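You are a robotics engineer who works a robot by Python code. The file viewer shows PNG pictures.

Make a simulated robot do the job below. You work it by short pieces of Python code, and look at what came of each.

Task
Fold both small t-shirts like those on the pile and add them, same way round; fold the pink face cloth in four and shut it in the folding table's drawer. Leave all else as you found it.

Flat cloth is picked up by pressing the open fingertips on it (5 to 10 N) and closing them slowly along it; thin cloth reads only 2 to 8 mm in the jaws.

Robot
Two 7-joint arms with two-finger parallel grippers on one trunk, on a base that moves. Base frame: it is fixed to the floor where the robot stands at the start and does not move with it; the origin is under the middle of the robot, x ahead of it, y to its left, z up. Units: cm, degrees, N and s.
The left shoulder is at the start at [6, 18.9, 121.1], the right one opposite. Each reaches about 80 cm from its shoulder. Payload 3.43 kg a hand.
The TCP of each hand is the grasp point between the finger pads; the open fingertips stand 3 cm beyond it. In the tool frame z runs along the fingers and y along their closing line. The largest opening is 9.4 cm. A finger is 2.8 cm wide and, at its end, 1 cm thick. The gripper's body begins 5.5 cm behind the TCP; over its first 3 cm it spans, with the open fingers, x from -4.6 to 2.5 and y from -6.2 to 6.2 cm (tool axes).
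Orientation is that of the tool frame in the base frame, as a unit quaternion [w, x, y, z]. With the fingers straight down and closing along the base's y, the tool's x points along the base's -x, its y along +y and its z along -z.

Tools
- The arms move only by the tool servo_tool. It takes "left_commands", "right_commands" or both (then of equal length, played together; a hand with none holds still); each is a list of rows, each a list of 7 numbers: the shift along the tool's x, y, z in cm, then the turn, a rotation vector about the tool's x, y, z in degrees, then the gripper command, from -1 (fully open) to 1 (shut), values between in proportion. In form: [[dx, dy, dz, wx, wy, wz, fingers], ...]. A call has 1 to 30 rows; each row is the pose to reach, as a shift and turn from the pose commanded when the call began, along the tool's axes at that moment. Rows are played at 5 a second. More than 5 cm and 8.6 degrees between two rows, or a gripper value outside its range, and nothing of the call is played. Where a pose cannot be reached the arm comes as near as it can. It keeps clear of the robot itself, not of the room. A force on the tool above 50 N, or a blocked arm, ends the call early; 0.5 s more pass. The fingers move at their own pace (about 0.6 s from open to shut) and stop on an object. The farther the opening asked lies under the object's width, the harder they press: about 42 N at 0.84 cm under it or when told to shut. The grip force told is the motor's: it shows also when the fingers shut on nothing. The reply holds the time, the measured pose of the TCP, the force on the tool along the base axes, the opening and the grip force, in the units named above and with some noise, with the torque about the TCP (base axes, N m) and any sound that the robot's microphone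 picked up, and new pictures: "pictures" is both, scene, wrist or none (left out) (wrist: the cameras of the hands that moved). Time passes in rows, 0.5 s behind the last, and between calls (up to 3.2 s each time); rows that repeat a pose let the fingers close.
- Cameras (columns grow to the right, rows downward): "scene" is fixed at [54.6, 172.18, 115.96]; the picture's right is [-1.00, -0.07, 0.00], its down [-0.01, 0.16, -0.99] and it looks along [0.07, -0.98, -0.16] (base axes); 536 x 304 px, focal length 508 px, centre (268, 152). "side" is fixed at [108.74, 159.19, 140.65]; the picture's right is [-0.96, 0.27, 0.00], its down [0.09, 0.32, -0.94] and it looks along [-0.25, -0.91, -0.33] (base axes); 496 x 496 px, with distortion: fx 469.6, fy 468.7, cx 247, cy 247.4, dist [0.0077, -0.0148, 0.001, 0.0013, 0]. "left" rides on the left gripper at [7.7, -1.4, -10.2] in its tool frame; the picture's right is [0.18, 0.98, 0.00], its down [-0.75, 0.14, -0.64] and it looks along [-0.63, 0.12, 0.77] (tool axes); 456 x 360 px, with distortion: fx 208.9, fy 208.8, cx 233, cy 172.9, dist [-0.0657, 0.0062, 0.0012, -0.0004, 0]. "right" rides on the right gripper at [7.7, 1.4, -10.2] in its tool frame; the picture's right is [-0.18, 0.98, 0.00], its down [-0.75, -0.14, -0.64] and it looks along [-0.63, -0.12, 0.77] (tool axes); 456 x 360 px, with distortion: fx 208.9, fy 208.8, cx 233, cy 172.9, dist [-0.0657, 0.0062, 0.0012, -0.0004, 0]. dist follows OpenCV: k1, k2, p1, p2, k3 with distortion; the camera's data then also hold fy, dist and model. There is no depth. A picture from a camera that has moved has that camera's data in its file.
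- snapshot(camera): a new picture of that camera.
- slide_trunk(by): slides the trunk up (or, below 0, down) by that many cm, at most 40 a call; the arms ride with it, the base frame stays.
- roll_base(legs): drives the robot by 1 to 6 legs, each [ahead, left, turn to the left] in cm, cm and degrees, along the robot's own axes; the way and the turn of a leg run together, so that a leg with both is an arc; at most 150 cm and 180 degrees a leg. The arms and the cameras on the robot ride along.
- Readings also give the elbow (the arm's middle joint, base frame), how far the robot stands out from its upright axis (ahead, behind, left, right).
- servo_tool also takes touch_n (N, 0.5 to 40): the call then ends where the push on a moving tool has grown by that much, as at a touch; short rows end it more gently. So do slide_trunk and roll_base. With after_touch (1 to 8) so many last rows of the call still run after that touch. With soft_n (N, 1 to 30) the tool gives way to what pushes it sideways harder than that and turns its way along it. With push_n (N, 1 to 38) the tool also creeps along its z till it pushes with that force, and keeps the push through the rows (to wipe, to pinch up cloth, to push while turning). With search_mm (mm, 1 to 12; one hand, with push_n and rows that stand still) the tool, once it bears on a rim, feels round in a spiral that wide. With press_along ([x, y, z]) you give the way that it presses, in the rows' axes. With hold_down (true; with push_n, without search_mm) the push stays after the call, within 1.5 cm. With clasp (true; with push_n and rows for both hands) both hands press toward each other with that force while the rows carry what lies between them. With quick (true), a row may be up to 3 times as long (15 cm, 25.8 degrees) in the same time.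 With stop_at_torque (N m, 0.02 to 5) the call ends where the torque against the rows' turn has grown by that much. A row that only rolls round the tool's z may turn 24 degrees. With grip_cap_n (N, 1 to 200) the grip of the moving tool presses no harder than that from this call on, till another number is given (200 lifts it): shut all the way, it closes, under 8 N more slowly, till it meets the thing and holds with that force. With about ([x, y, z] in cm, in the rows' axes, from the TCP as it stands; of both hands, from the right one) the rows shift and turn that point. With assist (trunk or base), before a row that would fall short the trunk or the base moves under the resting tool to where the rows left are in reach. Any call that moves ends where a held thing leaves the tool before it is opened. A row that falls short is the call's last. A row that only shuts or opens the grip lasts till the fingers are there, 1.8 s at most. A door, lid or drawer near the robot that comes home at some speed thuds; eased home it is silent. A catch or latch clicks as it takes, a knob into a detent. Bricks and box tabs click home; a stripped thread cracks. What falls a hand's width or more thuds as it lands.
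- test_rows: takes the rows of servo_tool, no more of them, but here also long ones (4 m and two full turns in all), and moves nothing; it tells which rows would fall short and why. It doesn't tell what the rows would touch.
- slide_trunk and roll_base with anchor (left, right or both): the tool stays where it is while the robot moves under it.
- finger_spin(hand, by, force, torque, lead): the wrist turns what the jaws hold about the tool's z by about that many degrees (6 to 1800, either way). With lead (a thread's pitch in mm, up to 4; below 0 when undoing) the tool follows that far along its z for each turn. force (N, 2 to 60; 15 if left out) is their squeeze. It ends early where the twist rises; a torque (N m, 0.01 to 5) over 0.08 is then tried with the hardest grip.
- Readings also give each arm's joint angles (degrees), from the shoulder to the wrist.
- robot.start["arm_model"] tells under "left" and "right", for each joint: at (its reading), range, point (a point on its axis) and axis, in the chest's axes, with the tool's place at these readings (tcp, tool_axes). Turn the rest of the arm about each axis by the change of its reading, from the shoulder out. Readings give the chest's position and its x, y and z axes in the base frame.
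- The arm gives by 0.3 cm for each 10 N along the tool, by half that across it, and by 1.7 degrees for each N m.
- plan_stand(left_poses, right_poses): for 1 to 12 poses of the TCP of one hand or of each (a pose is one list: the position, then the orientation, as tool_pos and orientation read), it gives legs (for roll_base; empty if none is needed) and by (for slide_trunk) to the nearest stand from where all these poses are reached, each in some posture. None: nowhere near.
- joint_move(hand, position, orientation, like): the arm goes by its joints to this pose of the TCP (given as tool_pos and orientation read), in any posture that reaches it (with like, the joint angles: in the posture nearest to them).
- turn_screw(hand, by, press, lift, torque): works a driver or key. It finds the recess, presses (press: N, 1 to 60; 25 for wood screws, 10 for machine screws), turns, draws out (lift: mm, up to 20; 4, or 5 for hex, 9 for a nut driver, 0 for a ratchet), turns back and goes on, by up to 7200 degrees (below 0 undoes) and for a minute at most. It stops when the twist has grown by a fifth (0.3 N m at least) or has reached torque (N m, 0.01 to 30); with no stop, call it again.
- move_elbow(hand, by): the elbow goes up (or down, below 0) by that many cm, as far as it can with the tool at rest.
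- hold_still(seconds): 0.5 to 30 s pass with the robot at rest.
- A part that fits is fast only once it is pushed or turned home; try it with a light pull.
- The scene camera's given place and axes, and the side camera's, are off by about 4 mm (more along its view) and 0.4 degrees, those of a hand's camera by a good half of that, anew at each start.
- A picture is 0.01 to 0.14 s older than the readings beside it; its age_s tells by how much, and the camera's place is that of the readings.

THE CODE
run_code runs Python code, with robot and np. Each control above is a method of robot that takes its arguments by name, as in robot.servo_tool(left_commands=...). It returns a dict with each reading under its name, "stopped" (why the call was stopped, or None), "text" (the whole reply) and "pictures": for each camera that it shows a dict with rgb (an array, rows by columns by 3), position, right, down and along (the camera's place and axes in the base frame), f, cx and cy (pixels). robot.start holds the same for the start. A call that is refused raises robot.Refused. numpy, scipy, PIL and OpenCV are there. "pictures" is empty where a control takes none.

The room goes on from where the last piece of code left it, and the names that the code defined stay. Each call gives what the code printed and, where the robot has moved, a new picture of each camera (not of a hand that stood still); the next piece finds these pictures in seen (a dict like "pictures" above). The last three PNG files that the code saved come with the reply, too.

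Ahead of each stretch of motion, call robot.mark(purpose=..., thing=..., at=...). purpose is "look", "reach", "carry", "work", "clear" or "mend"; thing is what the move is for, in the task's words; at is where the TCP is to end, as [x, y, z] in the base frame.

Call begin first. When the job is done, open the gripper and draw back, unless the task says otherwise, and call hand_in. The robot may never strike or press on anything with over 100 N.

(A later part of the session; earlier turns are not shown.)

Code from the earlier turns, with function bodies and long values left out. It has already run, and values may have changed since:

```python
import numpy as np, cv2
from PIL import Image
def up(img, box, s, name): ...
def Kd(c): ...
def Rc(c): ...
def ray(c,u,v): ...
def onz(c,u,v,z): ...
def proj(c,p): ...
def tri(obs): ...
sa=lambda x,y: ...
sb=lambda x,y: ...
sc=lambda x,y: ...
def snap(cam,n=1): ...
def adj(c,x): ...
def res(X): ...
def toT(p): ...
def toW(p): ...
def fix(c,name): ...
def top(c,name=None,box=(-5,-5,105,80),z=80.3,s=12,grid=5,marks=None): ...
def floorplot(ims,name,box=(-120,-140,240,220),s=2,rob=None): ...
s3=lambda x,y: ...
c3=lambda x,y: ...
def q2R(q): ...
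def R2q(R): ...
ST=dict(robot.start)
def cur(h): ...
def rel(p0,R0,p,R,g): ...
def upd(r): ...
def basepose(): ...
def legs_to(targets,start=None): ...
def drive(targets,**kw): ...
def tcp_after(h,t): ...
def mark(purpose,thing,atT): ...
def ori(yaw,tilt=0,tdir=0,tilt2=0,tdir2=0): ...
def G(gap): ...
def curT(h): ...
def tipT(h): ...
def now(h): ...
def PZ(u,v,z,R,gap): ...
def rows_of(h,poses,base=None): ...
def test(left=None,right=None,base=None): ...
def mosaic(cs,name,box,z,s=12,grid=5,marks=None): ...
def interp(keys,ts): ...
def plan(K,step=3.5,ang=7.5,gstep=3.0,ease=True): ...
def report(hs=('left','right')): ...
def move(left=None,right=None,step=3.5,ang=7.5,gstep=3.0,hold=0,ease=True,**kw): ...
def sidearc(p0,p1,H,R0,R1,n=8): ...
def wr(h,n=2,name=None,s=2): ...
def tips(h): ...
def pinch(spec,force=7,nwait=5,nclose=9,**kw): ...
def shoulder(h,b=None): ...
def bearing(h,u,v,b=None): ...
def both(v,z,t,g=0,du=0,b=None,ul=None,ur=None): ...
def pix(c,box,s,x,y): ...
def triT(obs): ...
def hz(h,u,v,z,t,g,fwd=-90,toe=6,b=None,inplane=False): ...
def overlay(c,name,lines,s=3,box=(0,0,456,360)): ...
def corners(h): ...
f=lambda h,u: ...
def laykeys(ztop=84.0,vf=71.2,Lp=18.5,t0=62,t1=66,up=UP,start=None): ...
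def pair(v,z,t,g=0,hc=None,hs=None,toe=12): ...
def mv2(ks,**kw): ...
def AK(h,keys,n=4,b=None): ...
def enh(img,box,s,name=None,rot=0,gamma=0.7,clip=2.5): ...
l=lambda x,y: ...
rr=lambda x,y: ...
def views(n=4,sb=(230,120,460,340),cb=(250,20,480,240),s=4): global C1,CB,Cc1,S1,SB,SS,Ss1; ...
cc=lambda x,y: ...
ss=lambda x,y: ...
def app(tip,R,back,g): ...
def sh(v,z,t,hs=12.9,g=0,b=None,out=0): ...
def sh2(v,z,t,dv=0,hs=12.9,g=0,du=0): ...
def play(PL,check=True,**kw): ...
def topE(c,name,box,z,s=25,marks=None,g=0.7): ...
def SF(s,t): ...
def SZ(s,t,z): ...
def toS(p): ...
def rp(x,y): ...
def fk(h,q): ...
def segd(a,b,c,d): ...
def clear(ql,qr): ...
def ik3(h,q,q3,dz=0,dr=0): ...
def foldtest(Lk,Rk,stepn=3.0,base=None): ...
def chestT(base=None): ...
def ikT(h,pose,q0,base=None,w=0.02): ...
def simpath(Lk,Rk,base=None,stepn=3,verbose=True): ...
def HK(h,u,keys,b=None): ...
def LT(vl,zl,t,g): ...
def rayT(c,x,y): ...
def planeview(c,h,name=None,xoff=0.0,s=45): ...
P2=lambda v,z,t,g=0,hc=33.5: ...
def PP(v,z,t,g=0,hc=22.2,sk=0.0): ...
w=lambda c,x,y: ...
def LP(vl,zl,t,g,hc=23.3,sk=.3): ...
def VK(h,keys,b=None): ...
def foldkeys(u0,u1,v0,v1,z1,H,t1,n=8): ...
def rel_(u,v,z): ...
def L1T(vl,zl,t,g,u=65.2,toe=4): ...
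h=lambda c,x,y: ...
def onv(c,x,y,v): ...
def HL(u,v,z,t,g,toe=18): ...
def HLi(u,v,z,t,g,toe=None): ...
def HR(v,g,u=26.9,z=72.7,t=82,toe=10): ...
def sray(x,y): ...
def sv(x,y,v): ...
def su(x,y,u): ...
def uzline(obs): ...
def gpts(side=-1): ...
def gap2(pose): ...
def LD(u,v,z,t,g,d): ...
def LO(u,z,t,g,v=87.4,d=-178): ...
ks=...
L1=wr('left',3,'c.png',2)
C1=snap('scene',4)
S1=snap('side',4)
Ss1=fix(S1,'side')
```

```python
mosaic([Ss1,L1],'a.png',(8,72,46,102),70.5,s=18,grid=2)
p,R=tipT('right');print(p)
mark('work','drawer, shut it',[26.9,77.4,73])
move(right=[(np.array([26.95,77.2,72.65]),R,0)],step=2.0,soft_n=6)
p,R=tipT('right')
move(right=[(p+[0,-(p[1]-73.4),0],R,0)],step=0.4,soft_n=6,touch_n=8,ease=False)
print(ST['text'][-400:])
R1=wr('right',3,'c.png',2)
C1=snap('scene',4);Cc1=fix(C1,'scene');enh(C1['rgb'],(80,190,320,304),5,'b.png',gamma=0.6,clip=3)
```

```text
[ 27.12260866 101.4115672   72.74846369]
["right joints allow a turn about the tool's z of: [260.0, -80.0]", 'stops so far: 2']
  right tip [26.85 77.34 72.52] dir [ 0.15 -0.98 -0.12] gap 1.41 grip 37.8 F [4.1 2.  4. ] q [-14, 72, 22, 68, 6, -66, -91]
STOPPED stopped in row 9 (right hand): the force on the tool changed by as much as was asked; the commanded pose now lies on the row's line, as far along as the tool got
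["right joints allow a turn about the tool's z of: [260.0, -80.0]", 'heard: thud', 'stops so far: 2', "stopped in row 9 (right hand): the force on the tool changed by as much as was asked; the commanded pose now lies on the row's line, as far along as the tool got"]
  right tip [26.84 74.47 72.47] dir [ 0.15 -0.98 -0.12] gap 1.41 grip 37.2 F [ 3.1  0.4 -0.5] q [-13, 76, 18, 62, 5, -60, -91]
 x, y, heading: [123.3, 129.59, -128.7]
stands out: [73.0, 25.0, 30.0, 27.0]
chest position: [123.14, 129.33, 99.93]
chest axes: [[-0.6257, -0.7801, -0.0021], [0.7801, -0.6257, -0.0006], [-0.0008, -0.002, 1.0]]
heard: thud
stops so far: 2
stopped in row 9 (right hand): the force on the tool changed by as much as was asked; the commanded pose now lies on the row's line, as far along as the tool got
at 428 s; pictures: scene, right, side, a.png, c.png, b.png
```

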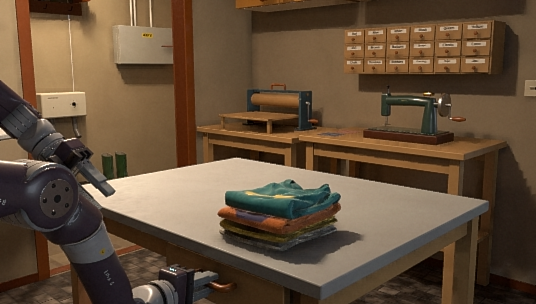

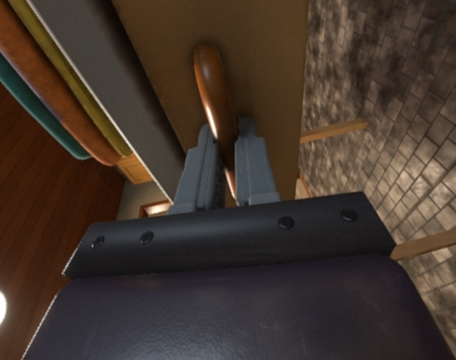

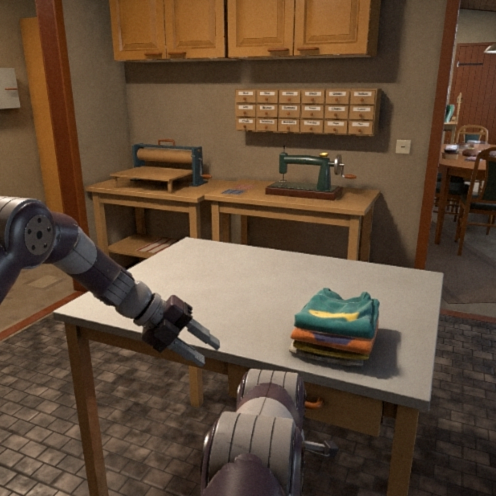

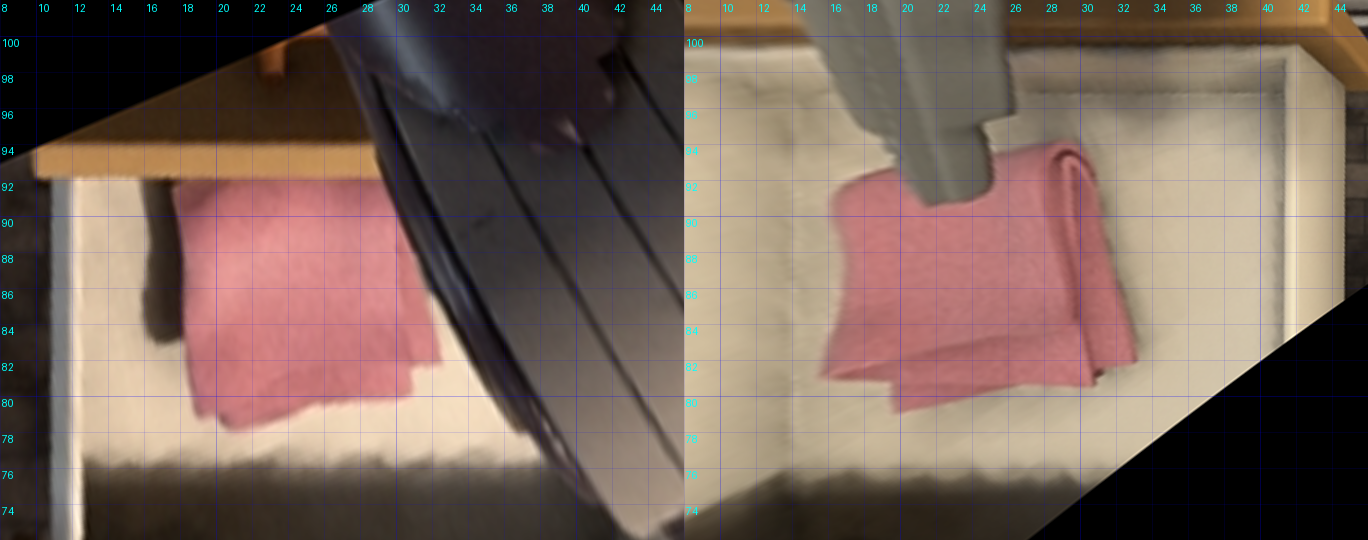

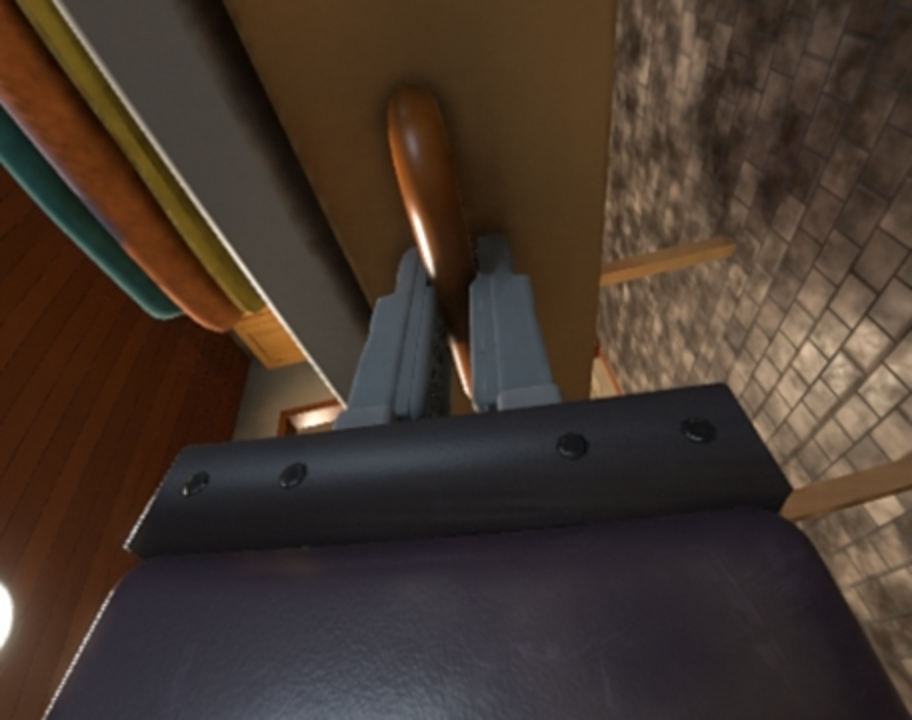

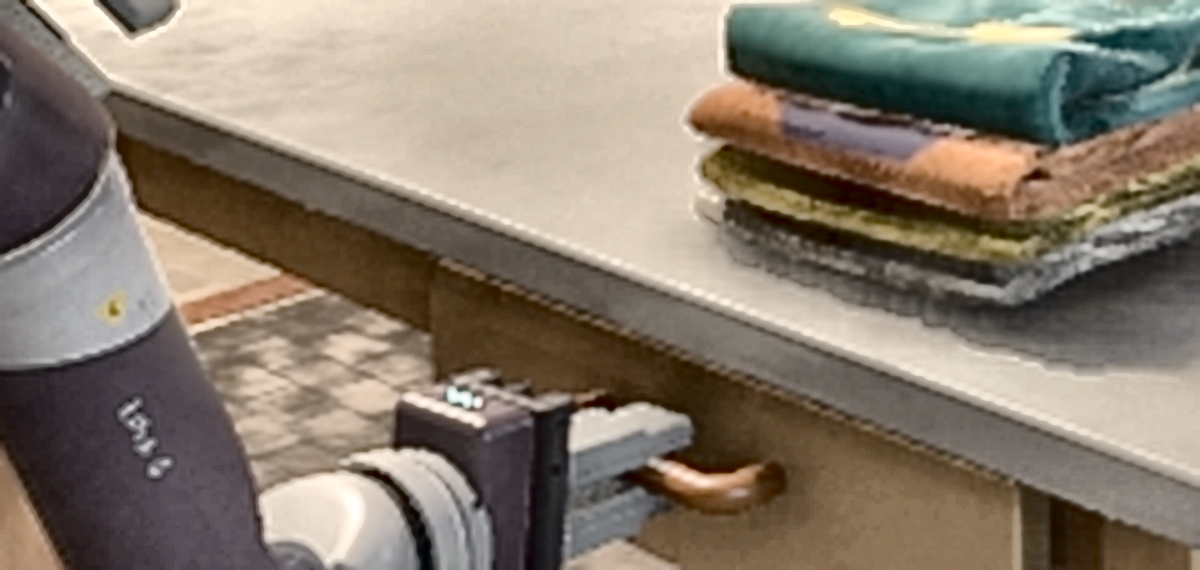

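```python
p,R=tipT('right')
mark('clear','drawer handle',[22,95,78])
move(right=[(p,R,4.0)],gstep=1.6,hold=1)
move(right=[(p+[0,5,0.3],R,4.2),HR(86,7,u=25.5,z=74.5,t=78),HR(92,9,u=22,z=77,t=72)],
     left=[LD(41.5,91,90.3,48,4.5,-146),LD(43.5,94,91,49,7,-132),LD(45,97,91.5,50,9,-118)],step=3.2)
C1=snap('scene',5);Cc1=fix(C1,'scene');enh(C1['rgb'],(130,165,370,304),5,'a.png',gamma=0.65,clip=2)
S1=snap('side',5);Ss1=fix(S1,'side');enh(S1['rgb'],(230,270,440,460),5,'b.png',gamma=0.7,clip=2)
R1=wr('right',3,'c.png',2)
```

```text
["right joints allow a turn about the tool's z of: [260.0, -80.0]", 'stops so far: 2']
  right tip [26.85 74.47 72.43] dir [ 0.15 -0.98 -0.13] gap 3.97 grip 0.0 F [ 1.3 -0.3 -0.2] q [-13, 76, 18, 62, 5, -60, -91]
["left joints allow a turn about the tool's z of: [140.0, -230.0]", "right joints allow a turn about the tool's z of: [260.0, -80.0]", 'stops so far: 2']
  left tip [45.03 96.99 91.43] dir [-0.36 -0.68 -0.64] gap 8.99 grip 0.1 F [ 0.6 -0.9  0.8] q [5, -5, 39, 112, -69, -27, -47]
  right tip [21.94 91.99 76.94] dir [ 0.16 -0.94 -0.3 ] gap 8.96 grip 0.0 F [ 1.1 -0.7 -0.3] q [-10, 41, 39, 106, 1, -78, -90]
at 431 s; pictures: scene, right, left, side, a.png, b.png, c.png
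```

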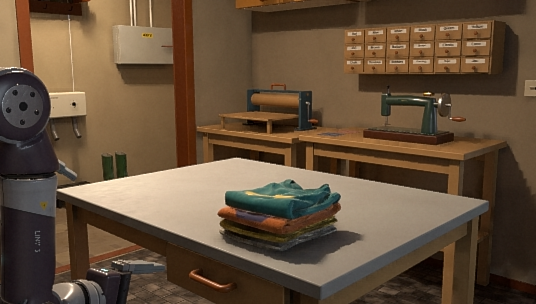

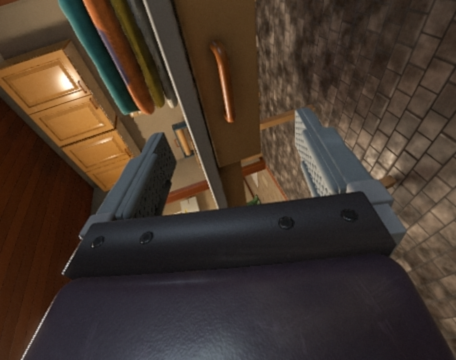

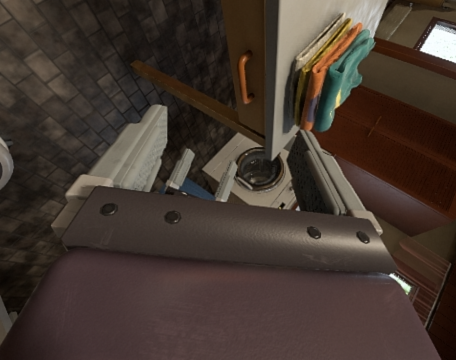

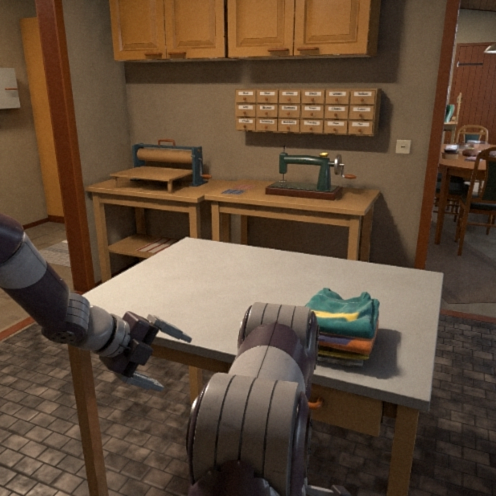

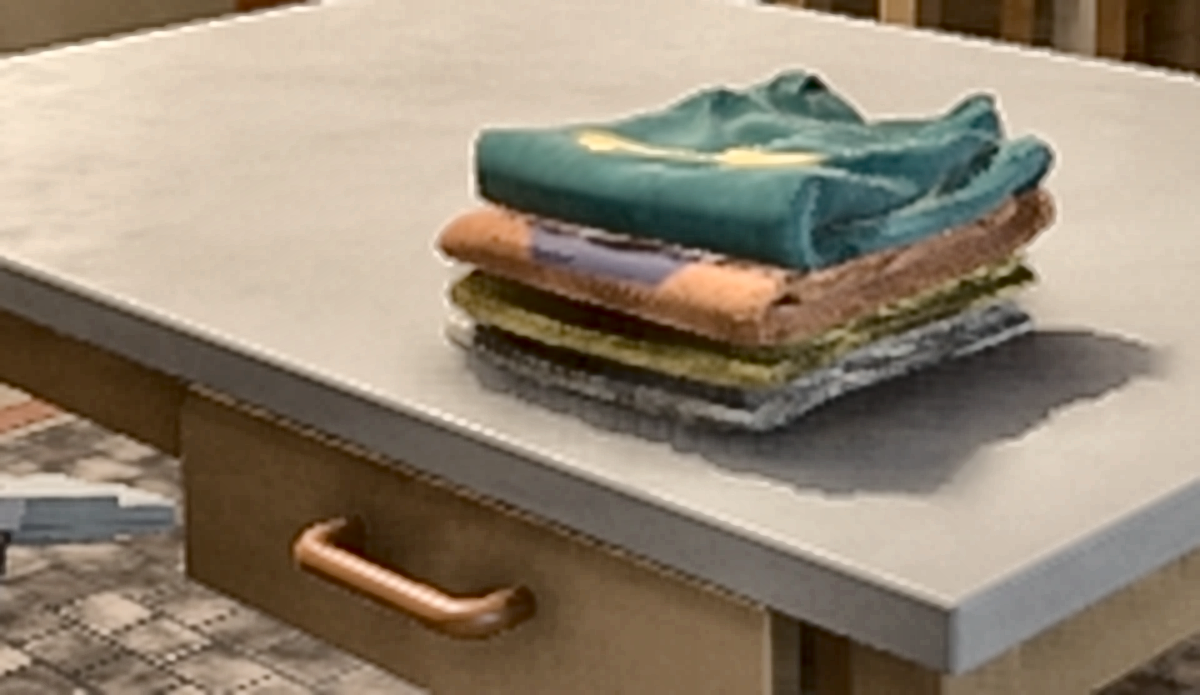

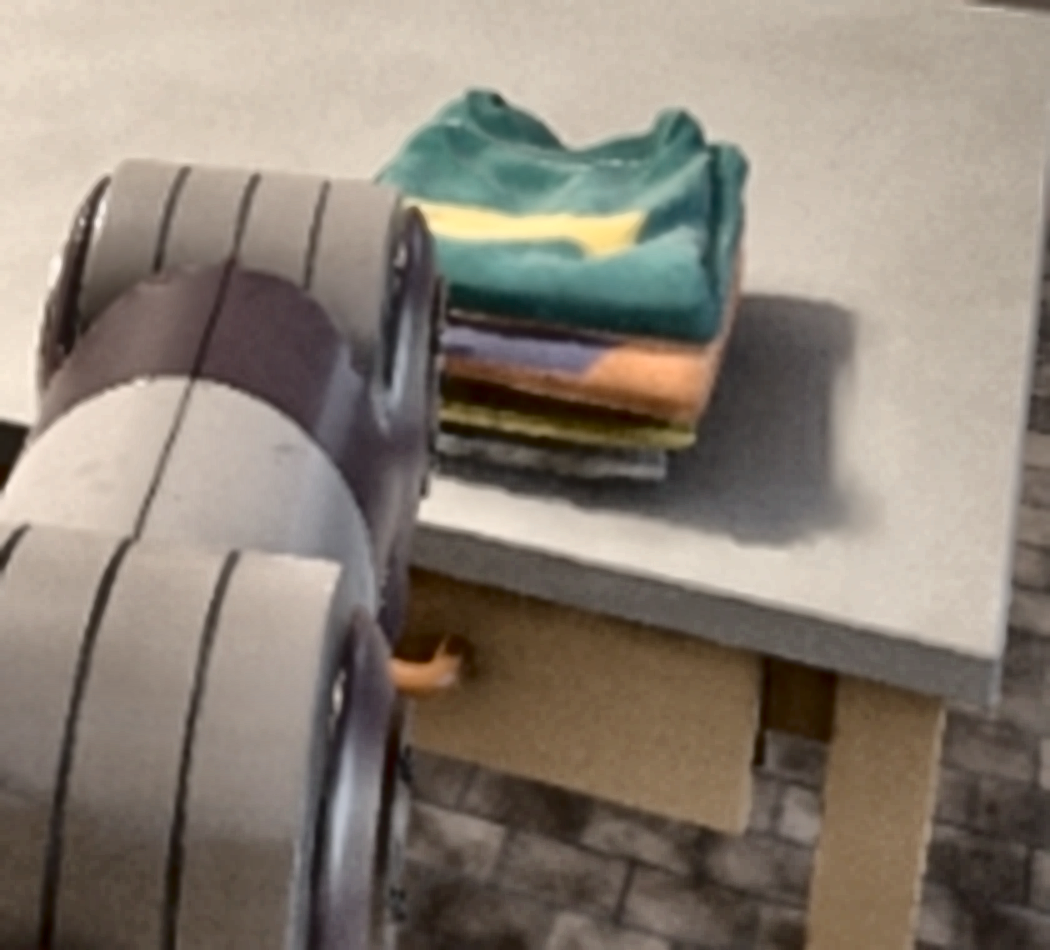

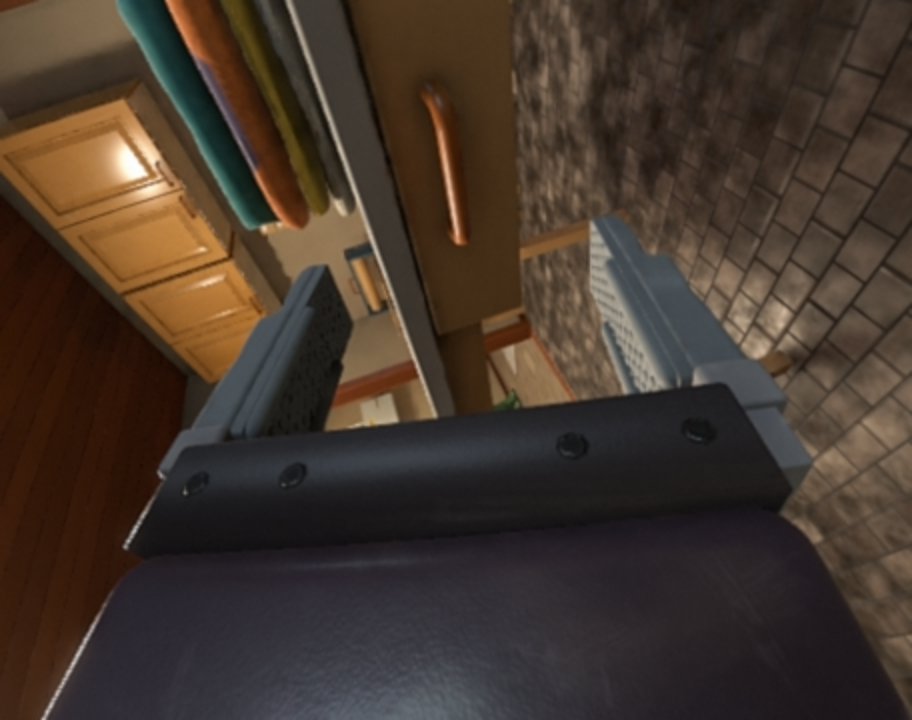

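```python
a=robot.start['pictures']['scene']['rgb'];b=C1['rgb']
Image.fromarray(np.vstack([cv2.resize(a,None,fx=2,fy=2,interpolation=cv2.INTER_CUBIC),cv2.resize(b,None,fx=2,fy=2,interpolation=cv2.INTER_CUBIC)])).save('a.png')
g=lambda x:cv2.cvtColor(x,cv2.COLOR_RGB2GRAY).astype(np.float32)
print('handle shift px',cv2.phaseCorrelate(g(a)[258:300,180:245],g(b)[258:300,180:245]))
```

```text
handle shift px ((0.023657281504384287, 0.47776360181221733), 0.9862926328623737)
at 431 s; pictures: a.png
```

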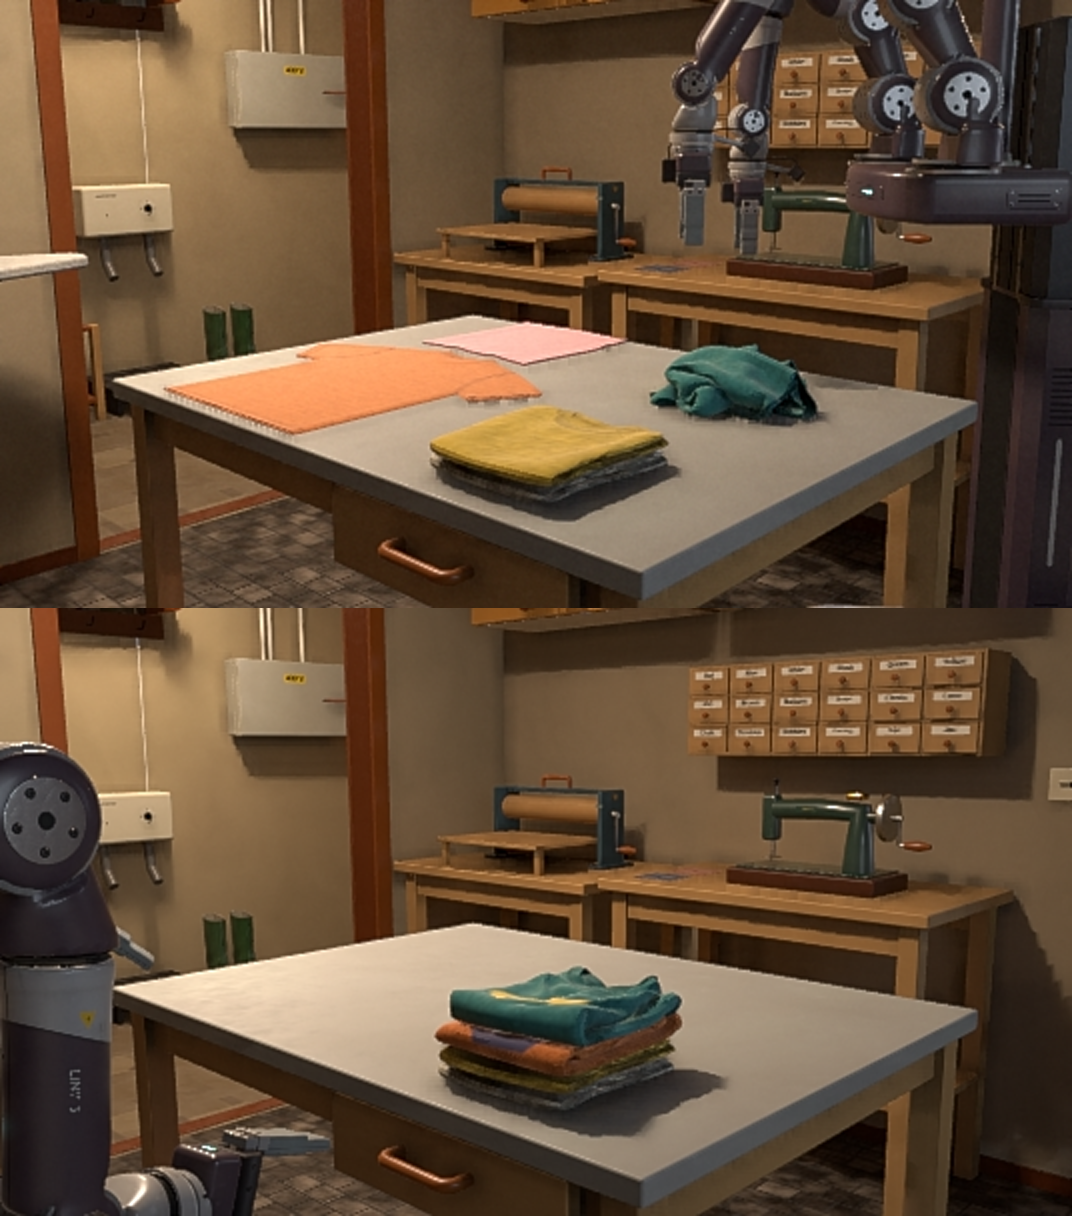

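Request:
hand_in()

```text
Handed in.
```

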